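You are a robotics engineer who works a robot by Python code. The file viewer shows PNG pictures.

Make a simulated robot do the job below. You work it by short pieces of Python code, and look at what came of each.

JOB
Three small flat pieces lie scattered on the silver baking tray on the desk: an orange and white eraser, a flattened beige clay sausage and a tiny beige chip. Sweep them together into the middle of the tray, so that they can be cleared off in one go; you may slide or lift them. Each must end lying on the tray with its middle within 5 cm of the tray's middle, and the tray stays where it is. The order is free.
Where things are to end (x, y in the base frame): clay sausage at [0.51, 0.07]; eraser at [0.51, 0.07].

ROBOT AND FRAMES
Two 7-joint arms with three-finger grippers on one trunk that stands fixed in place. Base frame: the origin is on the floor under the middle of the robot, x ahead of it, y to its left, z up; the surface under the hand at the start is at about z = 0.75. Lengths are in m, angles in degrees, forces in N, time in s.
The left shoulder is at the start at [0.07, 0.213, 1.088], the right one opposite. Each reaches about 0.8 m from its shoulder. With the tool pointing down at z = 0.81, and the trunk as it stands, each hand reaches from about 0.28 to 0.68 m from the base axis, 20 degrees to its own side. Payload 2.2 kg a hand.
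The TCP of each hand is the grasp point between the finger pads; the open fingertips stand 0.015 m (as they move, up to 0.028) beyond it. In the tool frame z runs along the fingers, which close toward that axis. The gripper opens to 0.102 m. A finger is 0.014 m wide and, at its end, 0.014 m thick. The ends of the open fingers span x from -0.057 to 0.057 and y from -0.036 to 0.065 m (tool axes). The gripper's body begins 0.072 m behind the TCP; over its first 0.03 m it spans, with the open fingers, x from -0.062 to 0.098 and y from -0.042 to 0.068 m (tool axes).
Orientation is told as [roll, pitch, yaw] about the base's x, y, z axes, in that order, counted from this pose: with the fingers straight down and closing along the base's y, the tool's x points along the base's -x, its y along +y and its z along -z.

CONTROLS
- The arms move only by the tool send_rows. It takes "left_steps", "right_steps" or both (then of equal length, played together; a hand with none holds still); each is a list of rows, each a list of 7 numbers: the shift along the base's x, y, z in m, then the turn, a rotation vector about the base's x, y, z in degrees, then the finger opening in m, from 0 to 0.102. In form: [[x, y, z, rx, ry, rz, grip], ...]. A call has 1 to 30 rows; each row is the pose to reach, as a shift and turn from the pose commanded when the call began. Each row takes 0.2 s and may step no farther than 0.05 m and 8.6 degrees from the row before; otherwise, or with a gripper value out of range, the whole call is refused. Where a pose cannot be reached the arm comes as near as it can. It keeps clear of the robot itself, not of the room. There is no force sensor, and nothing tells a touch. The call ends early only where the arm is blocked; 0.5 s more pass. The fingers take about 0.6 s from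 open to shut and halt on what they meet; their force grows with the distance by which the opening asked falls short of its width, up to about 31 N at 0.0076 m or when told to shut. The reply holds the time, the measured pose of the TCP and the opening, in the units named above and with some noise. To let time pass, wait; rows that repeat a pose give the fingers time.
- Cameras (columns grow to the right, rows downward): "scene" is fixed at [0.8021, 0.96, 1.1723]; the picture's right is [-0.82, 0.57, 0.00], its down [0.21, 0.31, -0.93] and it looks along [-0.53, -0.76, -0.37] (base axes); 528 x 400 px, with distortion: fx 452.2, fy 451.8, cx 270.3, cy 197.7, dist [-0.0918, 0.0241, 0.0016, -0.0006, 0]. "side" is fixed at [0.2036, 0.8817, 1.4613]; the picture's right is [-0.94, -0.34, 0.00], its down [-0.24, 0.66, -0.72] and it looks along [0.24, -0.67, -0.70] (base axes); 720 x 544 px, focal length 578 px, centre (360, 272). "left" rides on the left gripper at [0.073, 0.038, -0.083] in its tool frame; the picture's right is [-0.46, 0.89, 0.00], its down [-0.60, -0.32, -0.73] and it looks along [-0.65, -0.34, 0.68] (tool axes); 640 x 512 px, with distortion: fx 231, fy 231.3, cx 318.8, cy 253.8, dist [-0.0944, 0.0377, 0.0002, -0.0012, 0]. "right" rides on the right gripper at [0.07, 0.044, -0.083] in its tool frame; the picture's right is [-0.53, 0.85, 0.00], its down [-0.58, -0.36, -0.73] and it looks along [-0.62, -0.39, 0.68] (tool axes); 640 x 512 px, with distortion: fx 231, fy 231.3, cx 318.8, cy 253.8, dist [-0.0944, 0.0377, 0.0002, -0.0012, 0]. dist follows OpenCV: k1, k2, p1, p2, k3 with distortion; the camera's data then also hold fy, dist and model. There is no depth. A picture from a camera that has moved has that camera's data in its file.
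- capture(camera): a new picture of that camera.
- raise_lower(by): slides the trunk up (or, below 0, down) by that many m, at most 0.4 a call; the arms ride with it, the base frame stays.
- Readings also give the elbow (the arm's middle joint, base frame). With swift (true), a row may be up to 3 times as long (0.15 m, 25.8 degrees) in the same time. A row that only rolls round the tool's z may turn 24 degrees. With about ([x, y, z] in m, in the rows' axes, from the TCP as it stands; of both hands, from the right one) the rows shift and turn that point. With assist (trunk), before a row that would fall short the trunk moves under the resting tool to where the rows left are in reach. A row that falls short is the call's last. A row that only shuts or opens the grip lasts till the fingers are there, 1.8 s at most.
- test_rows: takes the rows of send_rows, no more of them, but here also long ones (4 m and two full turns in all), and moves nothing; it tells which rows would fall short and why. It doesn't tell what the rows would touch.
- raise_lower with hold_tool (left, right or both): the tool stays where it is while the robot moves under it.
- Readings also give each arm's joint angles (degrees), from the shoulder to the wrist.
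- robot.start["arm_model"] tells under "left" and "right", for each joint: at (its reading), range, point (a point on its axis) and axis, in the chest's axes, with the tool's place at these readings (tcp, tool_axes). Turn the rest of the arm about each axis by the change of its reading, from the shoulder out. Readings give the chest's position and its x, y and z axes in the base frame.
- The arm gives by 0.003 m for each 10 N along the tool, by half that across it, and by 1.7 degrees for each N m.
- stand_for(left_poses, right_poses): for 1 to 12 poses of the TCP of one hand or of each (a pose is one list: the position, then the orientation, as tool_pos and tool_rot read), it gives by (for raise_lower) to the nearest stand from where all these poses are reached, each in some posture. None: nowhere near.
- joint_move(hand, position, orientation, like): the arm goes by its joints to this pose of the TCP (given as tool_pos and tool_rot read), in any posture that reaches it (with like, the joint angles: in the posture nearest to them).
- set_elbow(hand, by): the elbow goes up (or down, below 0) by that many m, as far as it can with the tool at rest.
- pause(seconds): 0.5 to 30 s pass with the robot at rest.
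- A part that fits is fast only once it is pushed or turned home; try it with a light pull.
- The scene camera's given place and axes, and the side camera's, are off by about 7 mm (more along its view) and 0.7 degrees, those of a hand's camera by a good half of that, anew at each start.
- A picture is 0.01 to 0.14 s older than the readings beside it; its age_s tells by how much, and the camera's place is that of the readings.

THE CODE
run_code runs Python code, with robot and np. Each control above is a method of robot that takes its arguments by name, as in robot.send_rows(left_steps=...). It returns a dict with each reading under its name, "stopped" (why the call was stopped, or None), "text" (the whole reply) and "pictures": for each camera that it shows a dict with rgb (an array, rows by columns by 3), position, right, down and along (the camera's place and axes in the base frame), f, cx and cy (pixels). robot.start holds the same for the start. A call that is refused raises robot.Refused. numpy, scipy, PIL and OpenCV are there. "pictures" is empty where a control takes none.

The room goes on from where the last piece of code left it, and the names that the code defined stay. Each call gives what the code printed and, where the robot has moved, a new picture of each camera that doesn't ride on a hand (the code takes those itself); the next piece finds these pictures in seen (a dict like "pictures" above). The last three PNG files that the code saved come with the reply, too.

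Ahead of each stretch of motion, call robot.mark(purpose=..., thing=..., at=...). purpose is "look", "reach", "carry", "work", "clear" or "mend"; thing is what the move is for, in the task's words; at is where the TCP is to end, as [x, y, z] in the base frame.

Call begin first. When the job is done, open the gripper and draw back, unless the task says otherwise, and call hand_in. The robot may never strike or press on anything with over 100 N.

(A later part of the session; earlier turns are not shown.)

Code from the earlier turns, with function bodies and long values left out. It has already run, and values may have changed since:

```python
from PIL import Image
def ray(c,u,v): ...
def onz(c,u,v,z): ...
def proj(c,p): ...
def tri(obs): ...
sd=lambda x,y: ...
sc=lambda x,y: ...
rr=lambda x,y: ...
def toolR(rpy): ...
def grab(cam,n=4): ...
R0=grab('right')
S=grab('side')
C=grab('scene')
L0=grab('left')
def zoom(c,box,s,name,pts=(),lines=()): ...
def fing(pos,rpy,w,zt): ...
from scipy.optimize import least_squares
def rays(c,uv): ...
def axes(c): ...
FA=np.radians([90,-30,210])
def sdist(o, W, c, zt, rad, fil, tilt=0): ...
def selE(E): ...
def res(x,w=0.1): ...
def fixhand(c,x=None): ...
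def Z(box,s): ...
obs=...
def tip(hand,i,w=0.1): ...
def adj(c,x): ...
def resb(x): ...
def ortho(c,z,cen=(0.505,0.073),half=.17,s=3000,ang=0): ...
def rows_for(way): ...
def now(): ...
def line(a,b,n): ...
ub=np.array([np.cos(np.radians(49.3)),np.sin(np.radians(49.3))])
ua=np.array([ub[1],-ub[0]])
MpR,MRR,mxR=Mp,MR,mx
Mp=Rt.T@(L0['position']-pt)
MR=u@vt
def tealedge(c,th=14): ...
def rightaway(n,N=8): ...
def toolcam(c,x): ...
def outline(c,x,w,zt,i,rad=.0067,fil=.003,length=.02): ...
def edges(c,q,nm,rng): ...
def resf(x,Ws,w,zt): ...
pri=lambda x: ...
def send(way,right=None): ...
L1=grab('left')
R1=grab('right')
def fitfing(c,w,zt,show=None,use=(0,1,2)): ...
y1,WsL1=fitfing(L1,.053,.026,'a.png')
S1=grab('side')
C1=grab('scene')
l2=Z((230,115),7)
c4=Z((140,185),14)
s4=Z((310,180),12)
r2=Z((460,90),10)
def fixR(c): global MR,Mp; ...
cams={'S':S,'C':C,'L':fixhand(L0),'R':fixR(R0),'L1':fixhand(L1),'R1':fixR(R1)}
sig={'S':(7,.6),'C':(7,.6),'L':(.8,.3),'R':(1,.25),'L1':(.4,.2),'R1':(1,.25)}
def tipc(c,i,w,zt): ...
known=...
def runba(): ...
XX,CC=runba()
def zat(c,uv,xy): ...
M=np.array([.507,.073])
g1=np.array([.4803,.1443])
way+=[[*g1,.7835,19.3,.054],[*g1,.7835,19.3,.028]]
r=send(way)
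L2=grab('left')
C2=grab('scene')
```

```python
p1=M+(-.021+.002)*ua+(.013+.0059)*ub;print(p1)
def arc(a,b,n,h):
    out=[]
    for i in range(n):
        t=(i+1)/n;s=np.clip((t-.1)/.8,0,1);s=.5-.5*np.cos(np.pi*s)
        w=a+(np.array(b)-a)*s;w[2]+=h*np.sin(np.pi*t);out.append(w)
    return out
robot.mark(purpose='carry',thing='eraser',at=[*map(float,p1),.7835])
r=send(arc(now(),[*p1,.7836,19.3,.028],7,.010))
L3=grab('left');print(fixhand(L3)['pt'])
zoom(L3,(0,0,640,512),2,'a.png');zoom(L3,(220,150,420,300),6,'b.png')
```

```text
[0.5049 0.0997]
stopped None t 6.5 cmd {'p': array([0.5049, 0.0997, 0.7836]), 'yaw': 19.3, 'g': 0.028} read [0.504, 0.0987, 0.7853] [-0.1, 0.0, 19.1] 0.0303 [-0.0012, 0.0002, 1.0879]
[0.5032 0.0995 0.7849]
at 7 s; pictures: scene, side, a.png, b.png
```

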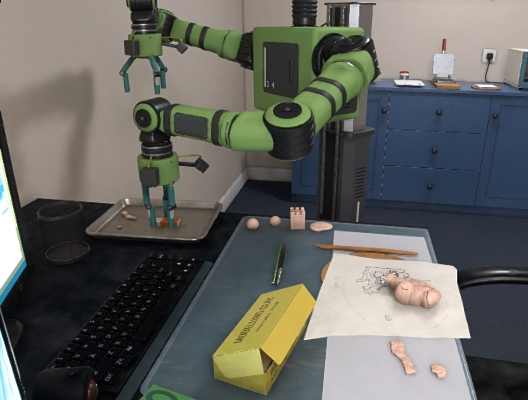

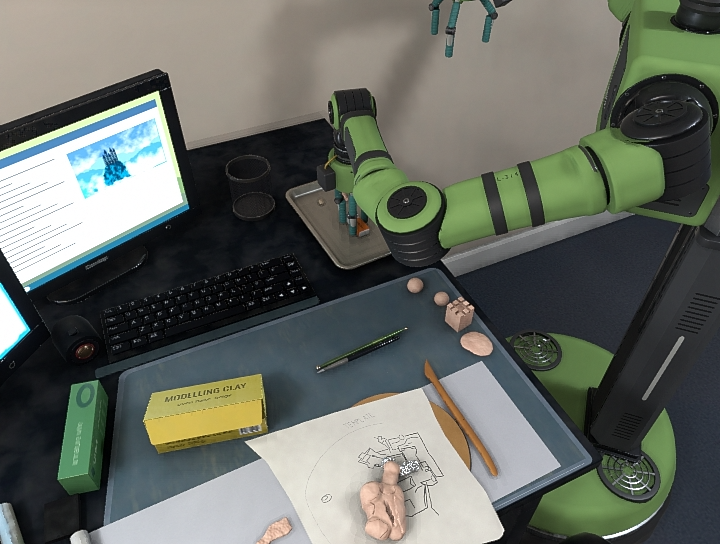

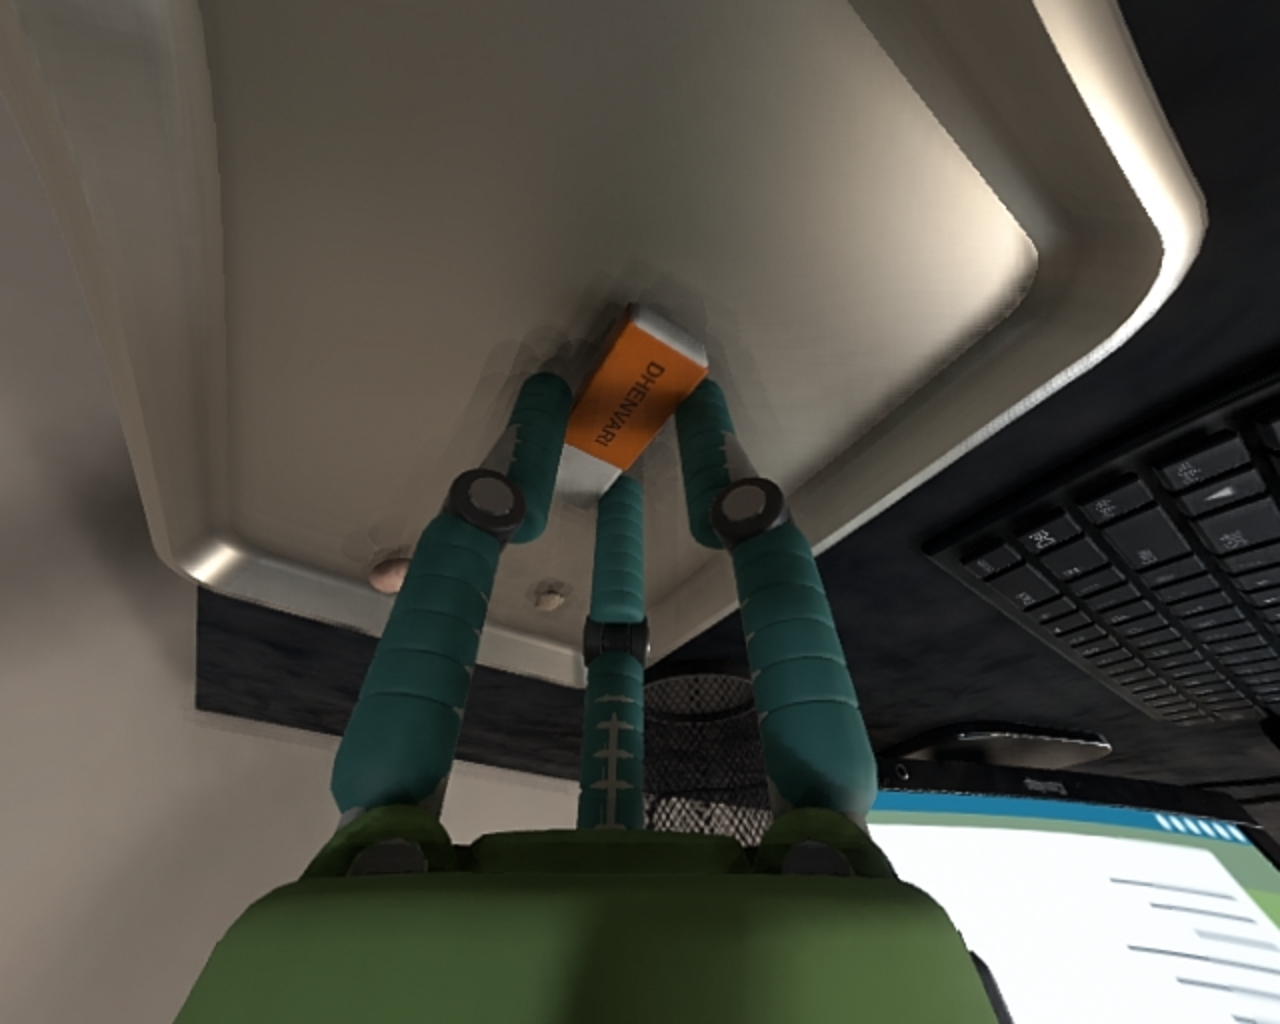

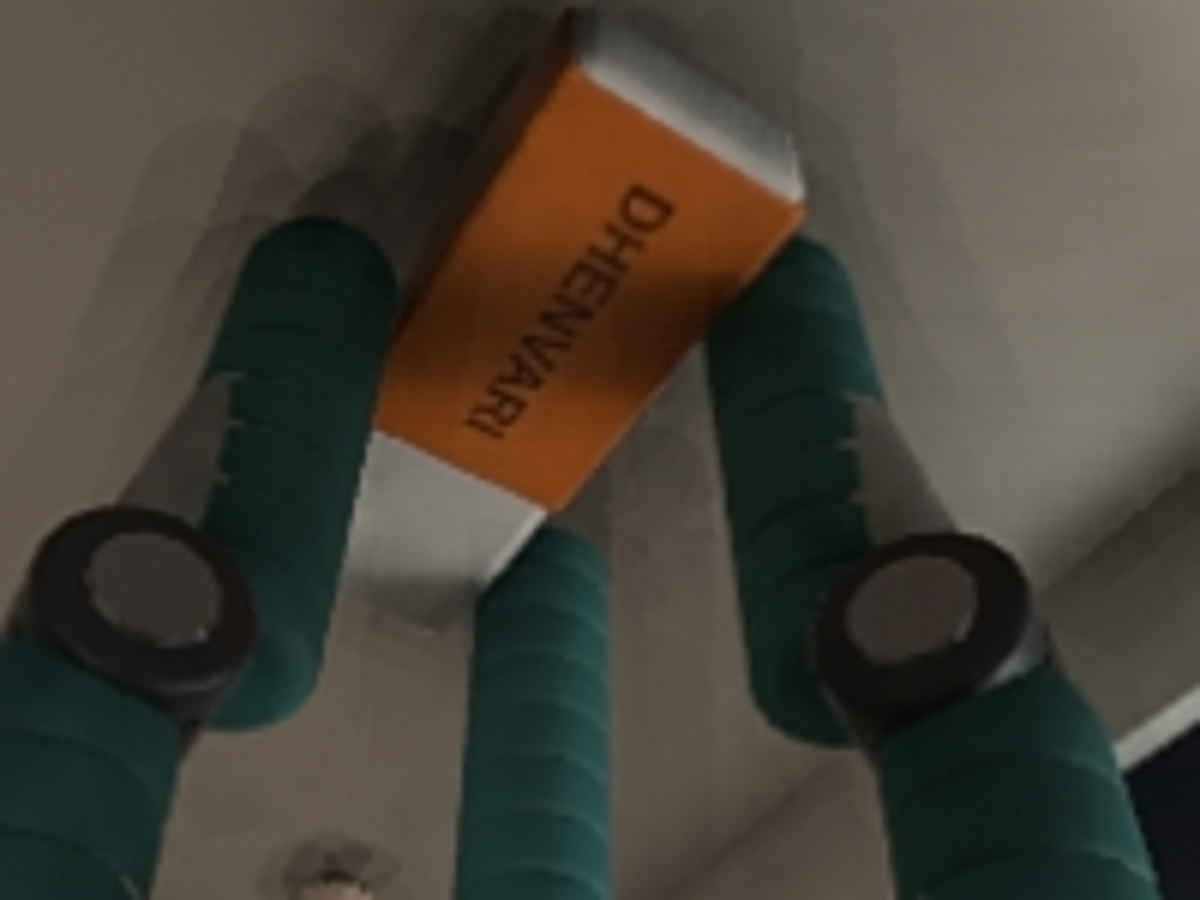

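```python
ims=[ortho(c,.7565,cen=(.57,.025),half=.05,s=6000) for c in (CC['R'],CC['R1'],CC['S'],fixhand(L2))]
o=Image.new('RGB',(1200,1200))
for i,im in enumerate(ims): o.paste(im,(600*(i%2),600*(i//2)))
o.save('a.png')
zoom(C,(110,203,150,235),24,'b.png')
```

```text
at 7 s; pictures: a.png, b.png
```

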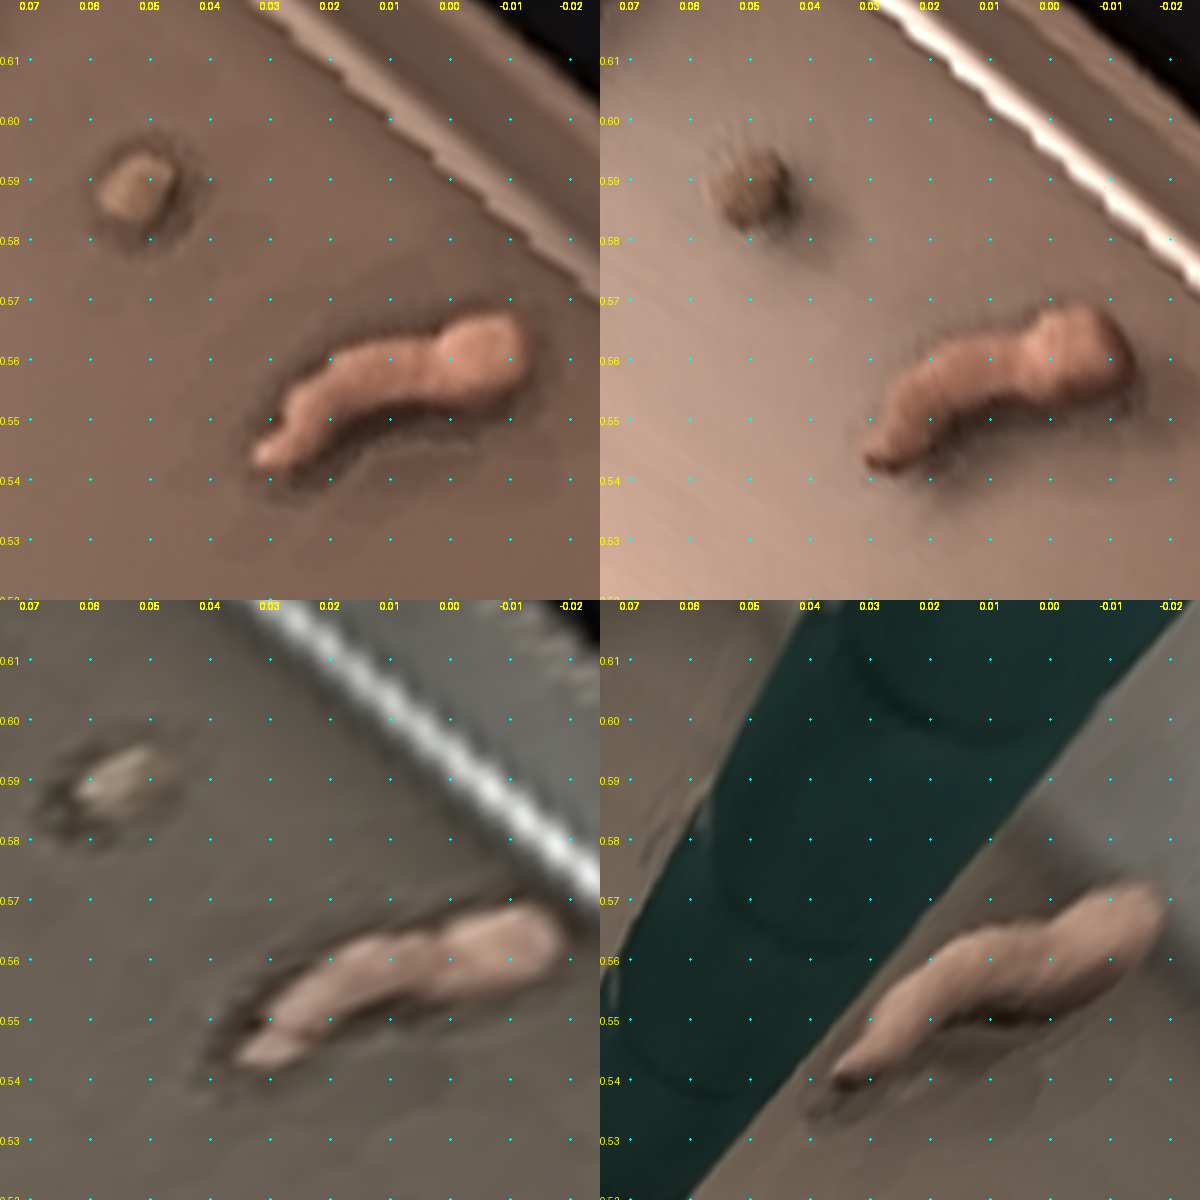

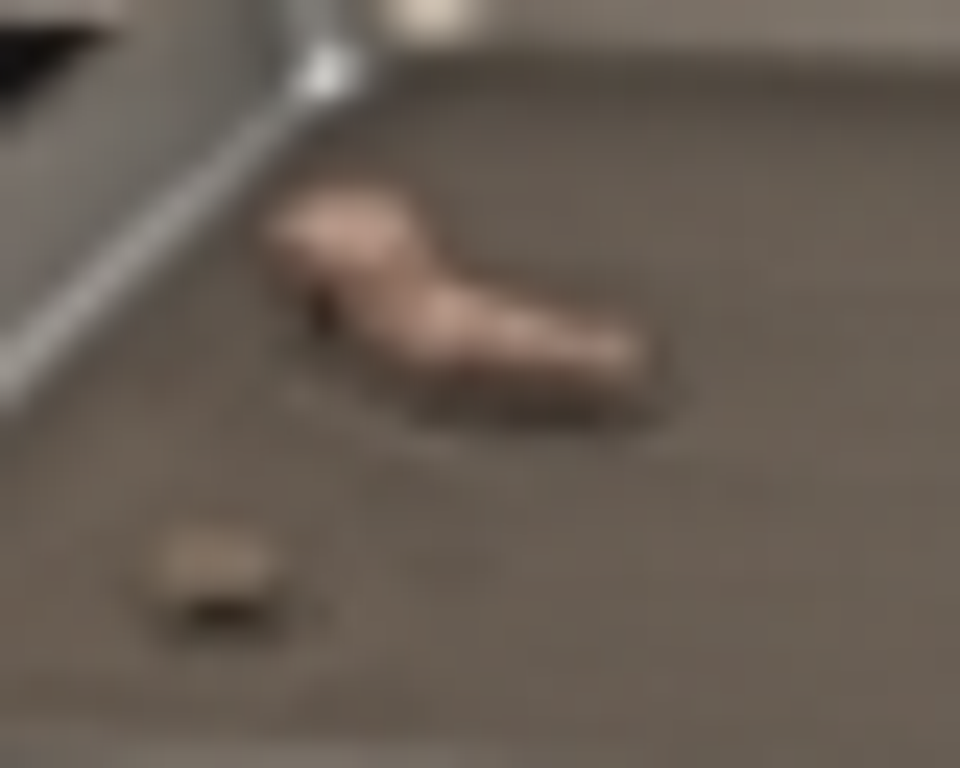

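```python
robot.mark(purpose='clear',thing='eraser',at=[*map(float,p1),.806])
g2=np.array([.5508,.0104])
def hop(a,b,n,up):
    # rise first, then blend into the sideways move
    out=[];b=np.array(b,float)
    for i in range(n):
        t=(i+1)/n;s=np.clip((t-.28)/.72,0,1);s=.5-.5*np.cos(np.pi*s)
        w=a+(b-a)*s;k=min(t/.36,1);w[2]=a[2]+up*np.sin(np.pi/2*k)+(b[2]-a[2]-up)*s;out.append(w)
    return out
a=now();a[4]=.042
way=[a]+hop(a,[*g2,.802,48.3,.042],9,.026)
print(np.array(way))
print(robot.test_rows(left_steps=rows_for(way))['text'])
r=send(way[:1])
robot.mark(purpose='reach',thing='clay sausage',at=[*map(float,g2),.7815])
r=send(way[1:])
L4=grab('left');print(fixhand(L4)['pt'])
y4,_=fitfing(L4,.042,.028)
zoom(L4,(0,0,640,512),2,'a.png');zoom(L4,(220,150,420,300),6,'b.png')
ortho(fixhand(L4),.7565,cen=(.56,.02),half=.05,s=9000).save('c.png')
```

```text
[[ 0.5049  0.0997  0.7836 19.3     0.042 ]
 [ 0.5049  0.0997  0.7957 19.3     0.042 ]
 [ 0.5049  0.0997  0.805  19.3     0.042 ]
 [ 0.5055  0.0985  0.8093 19.6908  0.042 ]
 [ 0.5106  0.0887  0.8087 22.8752  0.042 ]
 [ 0.5196  0.0711  0.8072 28.5774  0.042 ]
 [ 0.5305  0.0499  0.8054 35.4833  0.042 ]
 [ 0.5408  0.0298  0.8037 42.0013  0.042 ]
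 [ 0.5482  0.0155  0.8024 46.629   0.042 ]
 [ 0.5508  0.0104  0.802  48.3     0.042 ]]
every row is in reach
stopped None t 7.1 cmd {'p': array([0.5049, 0.0997, 0.7836]), 'yaw': 19.3, 'g': 0.042} read [0.5039, 0.0987, 0.7849] [-0.1, 0.0, 19.1] 0.0406 [-0.0012, 0.0002, 1.0879]
stopped None t 9.5 cmd {'p': array([0.5508, 0.0104, 0.802 ]), 'yaw': 48.3, 'g': 0.042} read [0.5506, 0.0098, 0.8027] [0.0, 0.0, 48.4] 0.0406 [-0.0012, 0.0001, 1.0879]
[0.5498 0.0093 0.8022]
w,zt [41.5716 27.9728] 0.13986902804499926
at 9 s; pictures: scene, side, a.png, b.png, c.png
```

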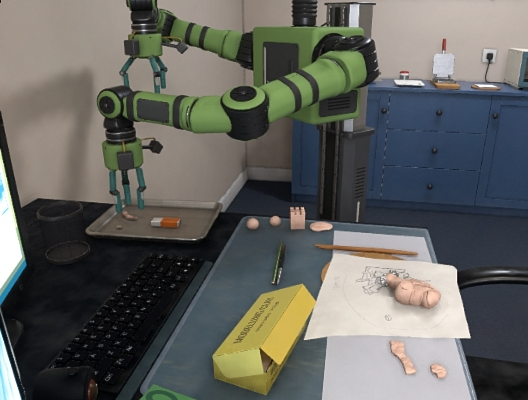

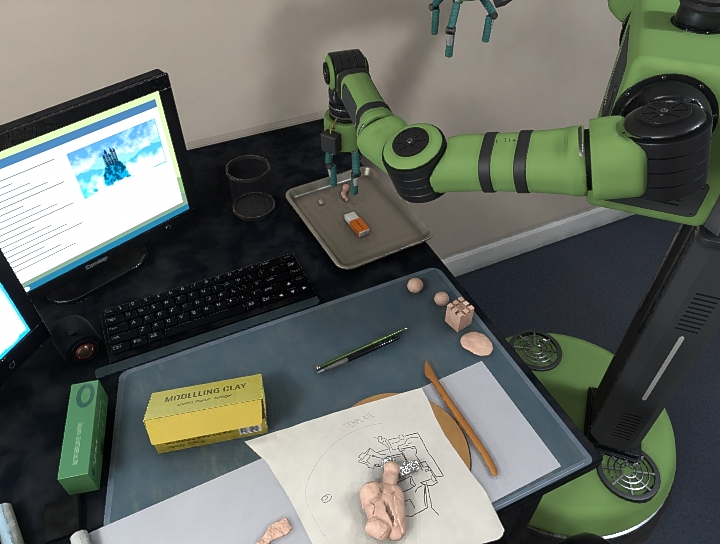

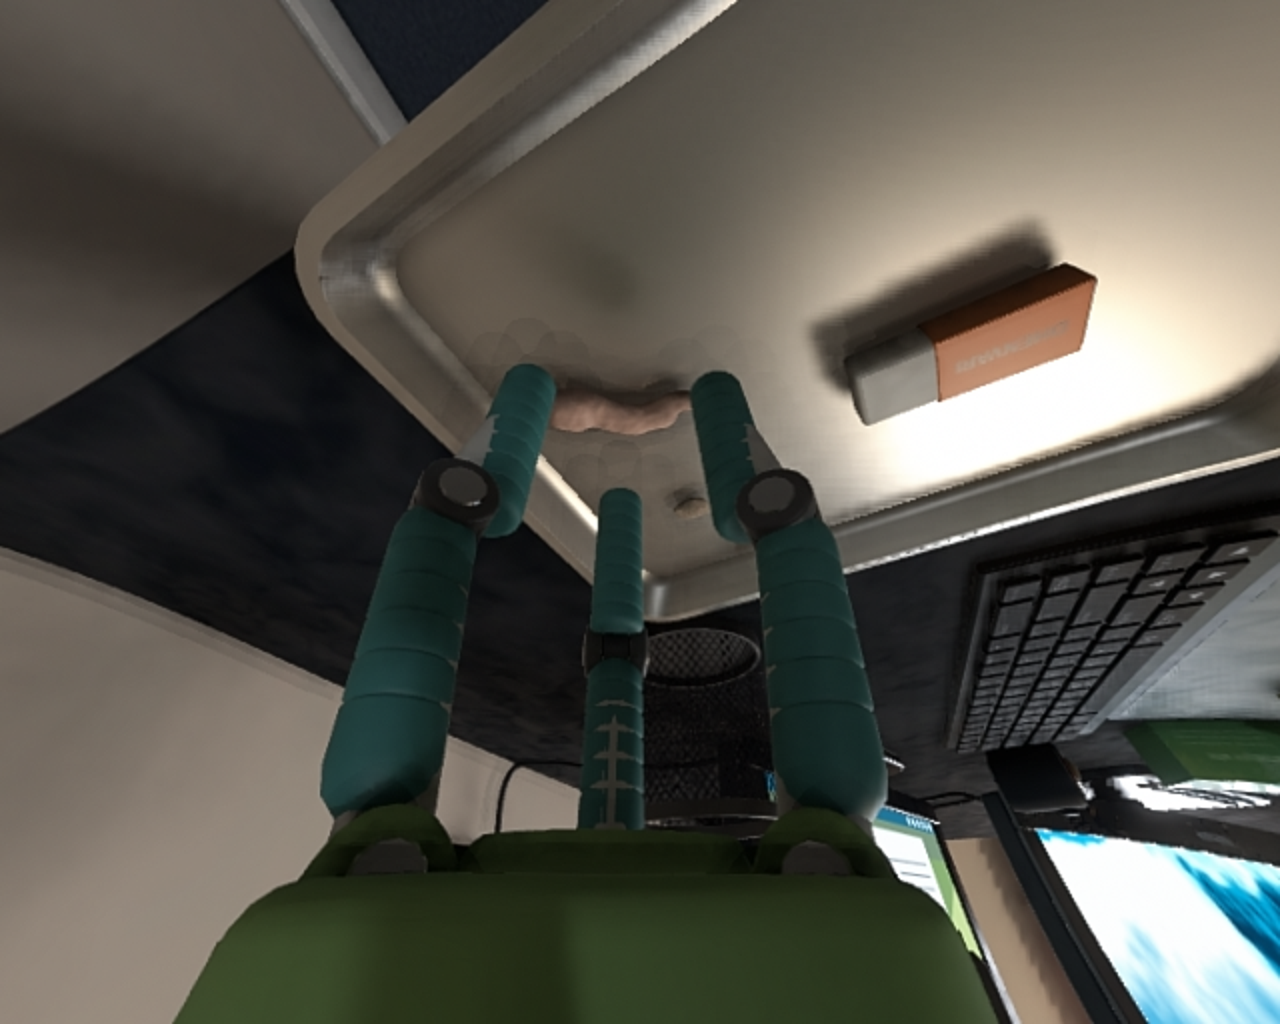

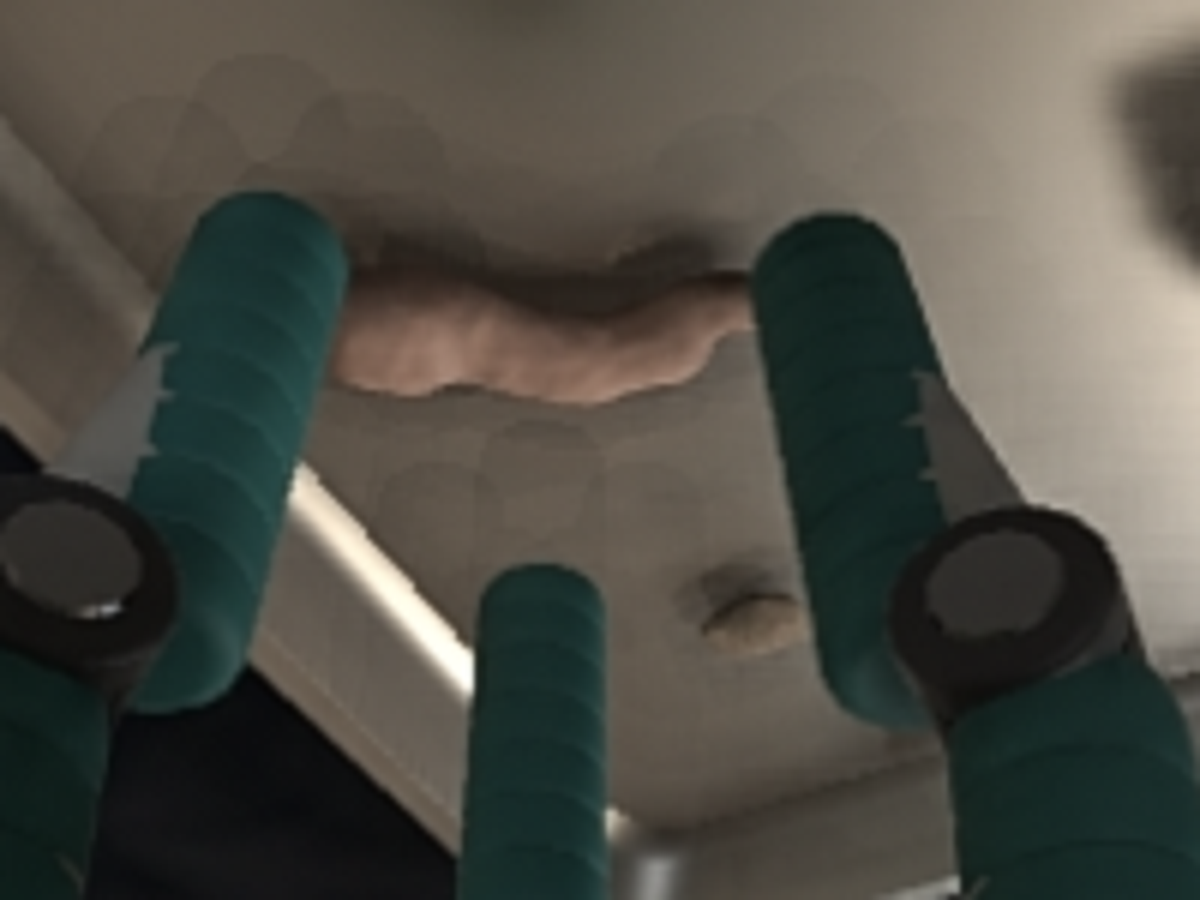

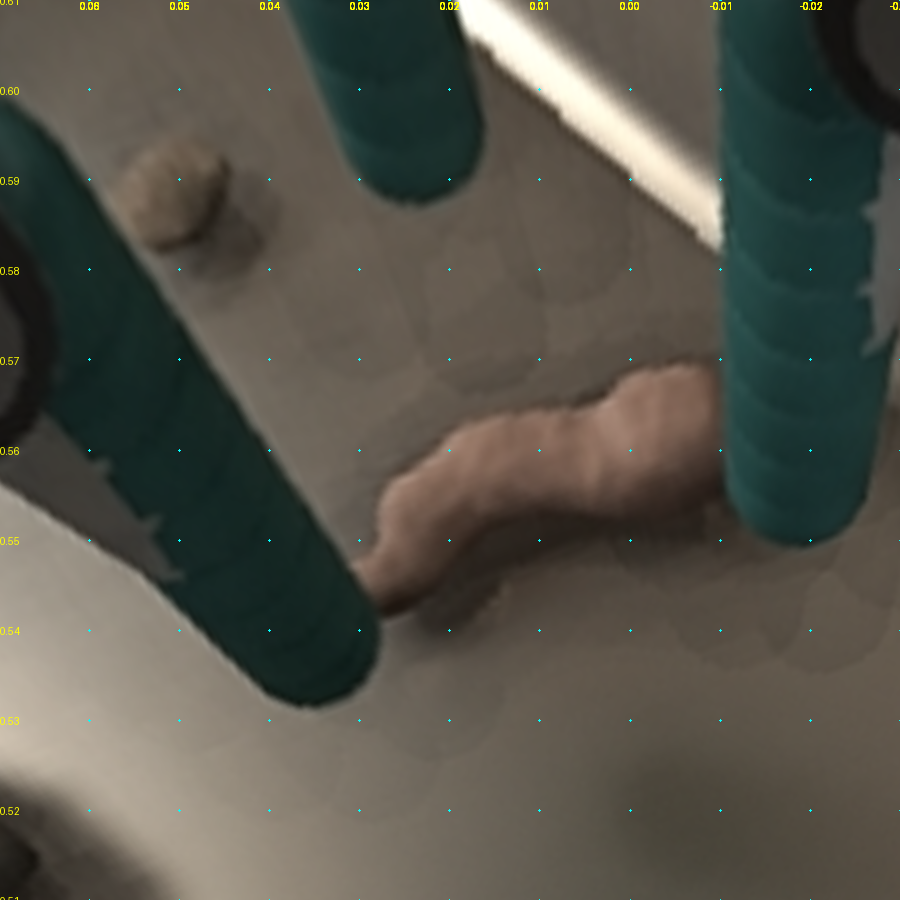

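```python
g2=np.array([.552,.0104])
way=line(now(),[*g2,.7817,48.3,.042],3)
way+=[[*g2,.7817,48.3,.042],[*g2,.7817,48.3,.019]]
r=send(way)
L5=grab('left');C5=grab('scene');print(fixhand(L5)['pt'])
y5,_=fitfing(L5,r['left_gripper_width']+.001,.028)
zoom(L5,(220,150,420,300),6,'b.png');zoom(C5,(100,185,180,245),14,'c.png')
```

```text
stopped None t 10.9 cmd {'p': array([0.552 , 0.0104, 0.7817]), 'yaw': 48.3, 'g': 0.019} read [0.5516, 0.0093, 0.7816] [0.0, 0.0, 48.3] 0.017 [-0.0012, 0.0002, 1.0879]
[0.5514 0.0086 0.7807]
w,zt [18.2287 27.9858] 0.2692014598934836
at 11 s; pictures: scene, side, b.png, c.png
```

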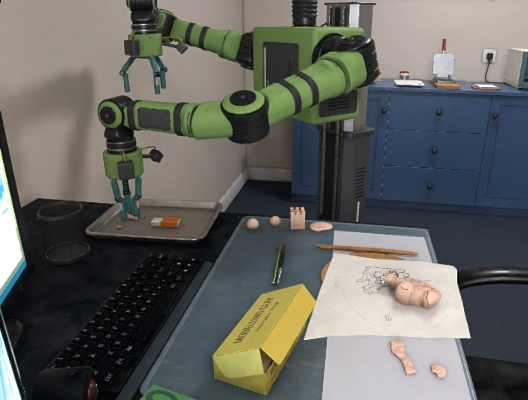

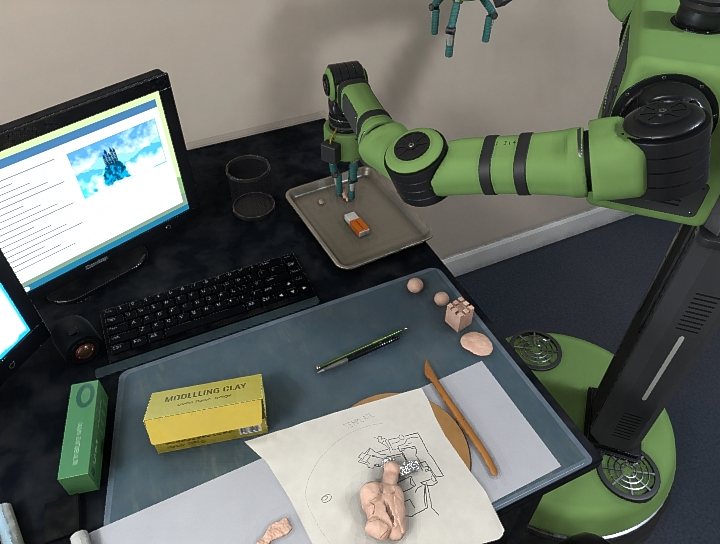

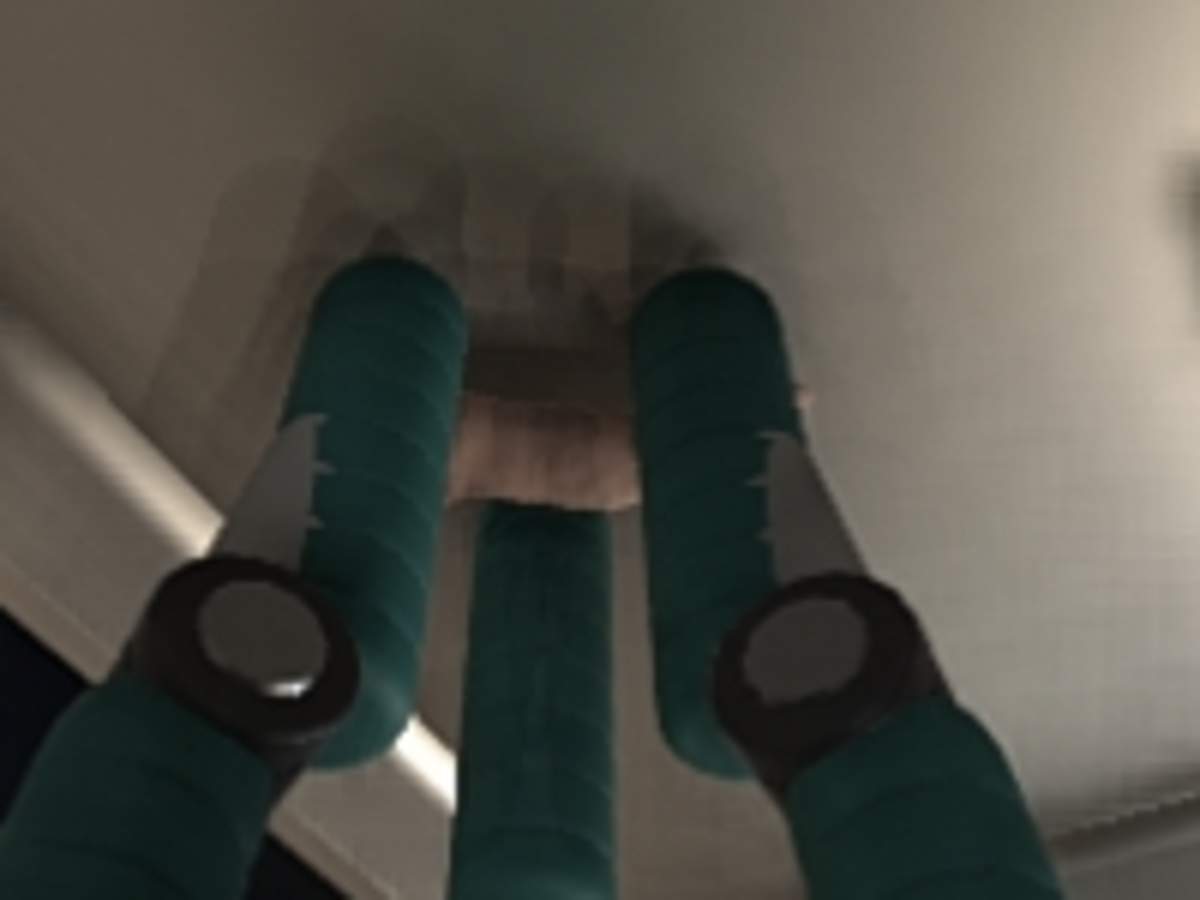

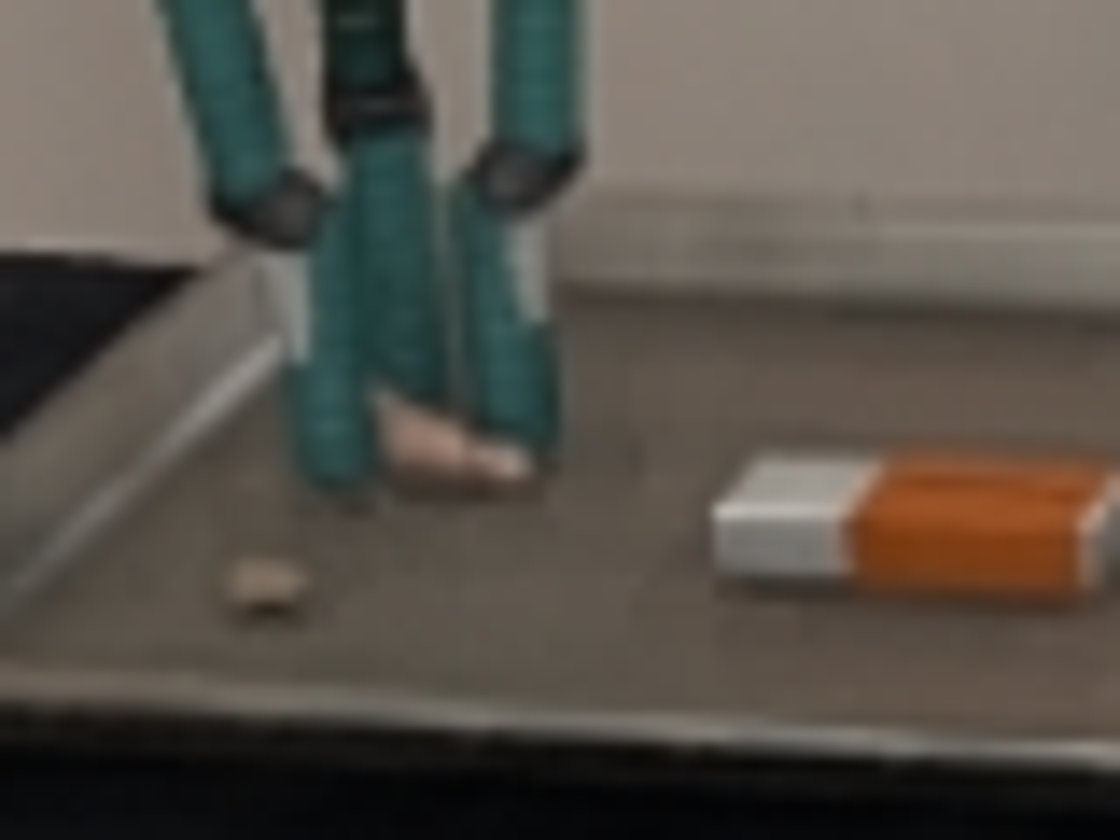

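```python
r=send([[*g2,.7817,48.3,.014]])
L6=grab('left');C6=grab('scene');S6=grab('side');print(fixhand(L6)['pt'])
y6,_=fitfing(L6,r['left_gripper_width']+.001,.028,use=(0,1))
zoom(L6,(220,150,420,300),6,'b.png');zoom(C6,(100,185,180,245),14,'c.png');zoom(S6,(310,170,380,240),14,'a.png')
```

```text
stopped None t 11.5 cmd {'p': array([0.552 , 0.0104, 0.7817]), 'yaw': 48.3, 'g': 0.014} read [0.5515, 0.0091, 0.7815] [0.0, 0.0, 48.3] 0.0118 [-0.0012, 0.0002, 1.0879]
[0.5513 0.0085 0.7807]
w,zt [13.0719 27.7012] 0.1488968378480496
at 12 s; pictures: scene, side, b.png, c.png, a.png
```

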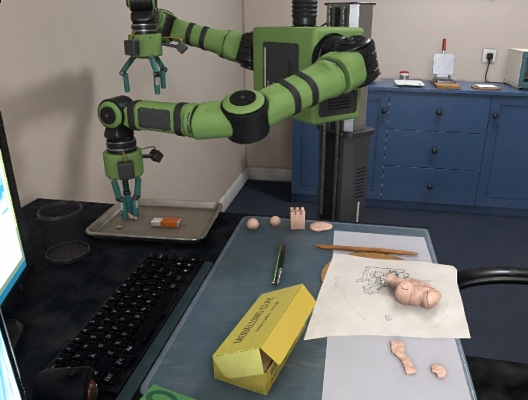

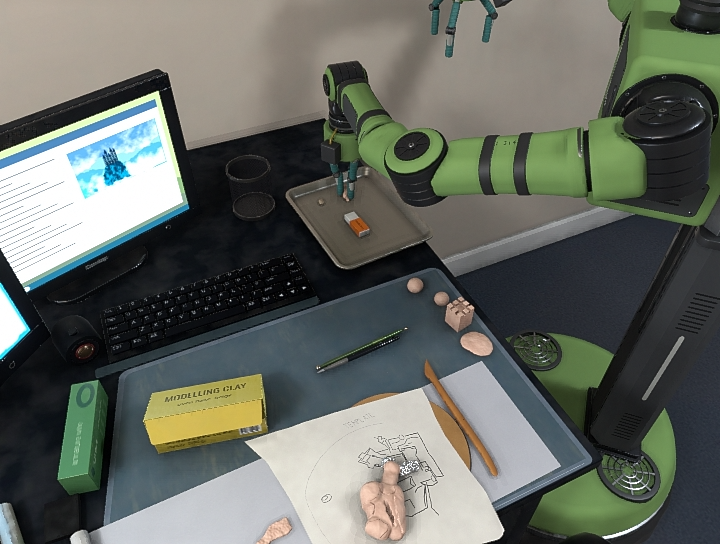

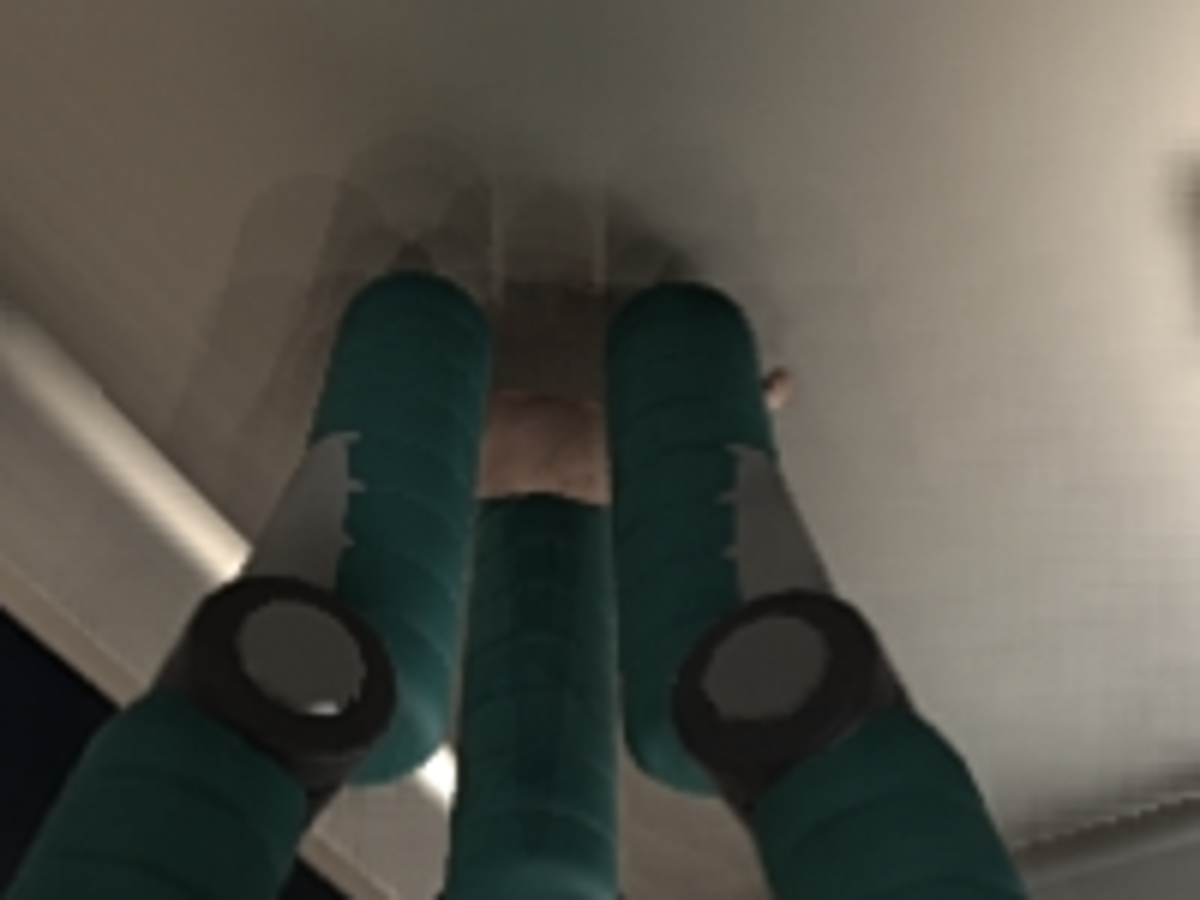

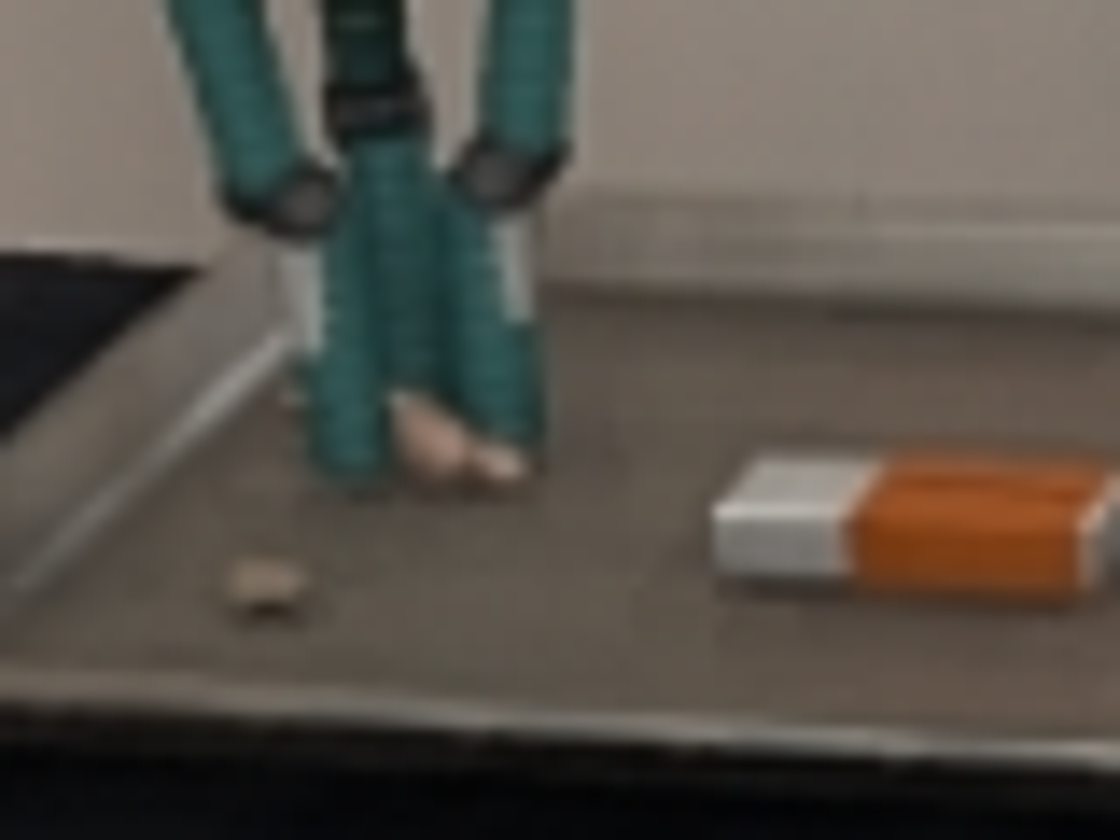

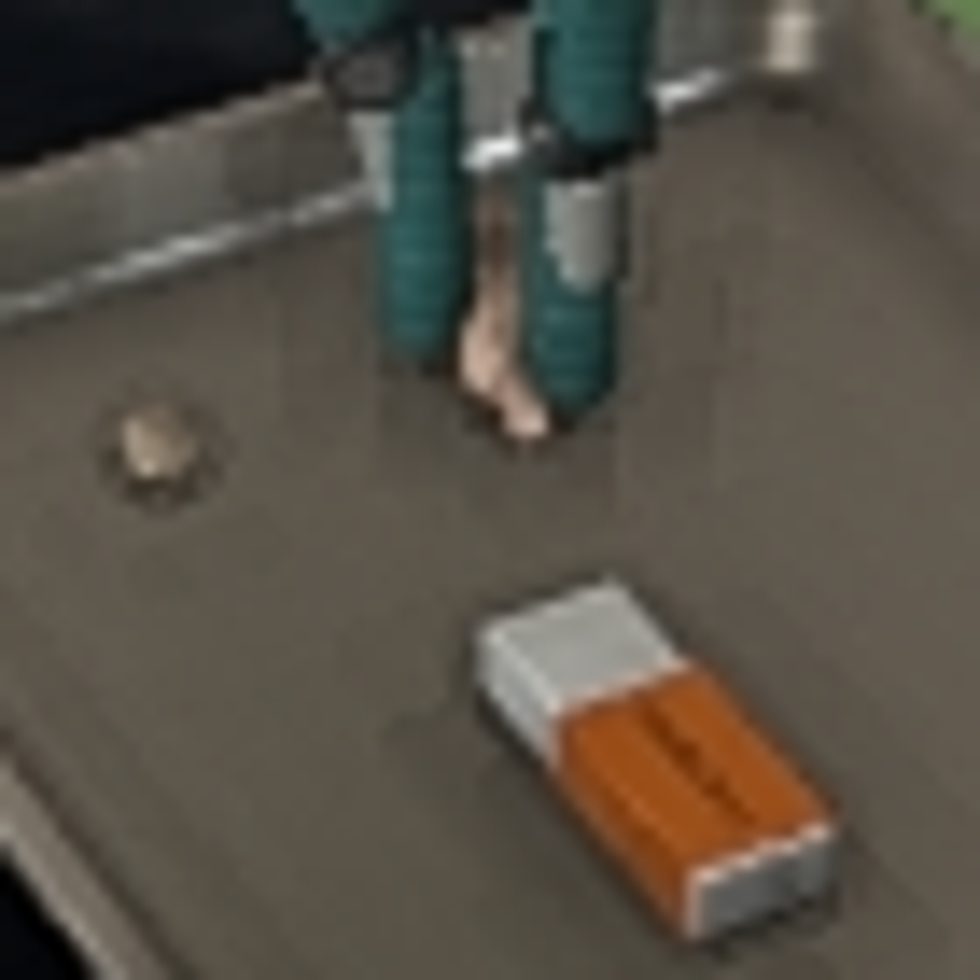

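```python
s5=Z((310,170),14)
ab=lambda p:np.array([(np.array(p)[:2]-M)@ua,(np.array(p)[:2]-M)@ub])
for uv in [(475,630),(612,580),(692,877),(833,826)]: print(ab(onz(CC['S'],*s5(*uv),.7636)))
p2=M+.006*ua-.020*ub;print(p2)
robot.mark(purpose='carry',thing='clay sausage',at=[*map(float,p2),.782])
r=send(line(now(),[*p2,.782,48.3,.014],8))
L7=grab('left');C7=grab('scene');S7=grab('side');print(fixhand(L7)['pt'])
zoom(L7,(220,150,420,300),6,'b.png');zoom(C7,(100,185,180,245),14,'c.png');zoom(S7,(310,170,380,240),14,'a.png')
```

```text
[0.0085 0.024 ]
[0.009  0.0025]
[-0.0506  0.023 ]
[-0.0506  0.0017]
[0.4985 0.0539]
stopped None t 13.6 cmd {'p': array([0.4985, 0.0539, 0.782 ]), 'yaw': 48.3, 'g': 0.014} read [0.4993, 0.053, 0.7829] [-0.1, 0.0, 48.3] 0.0112 [0.0004, 0.0005, 1.0887]
[0.4981 0.0519 0.7824]
at 14 s; pictures: scene, side, b.png, c.png, a.png
```

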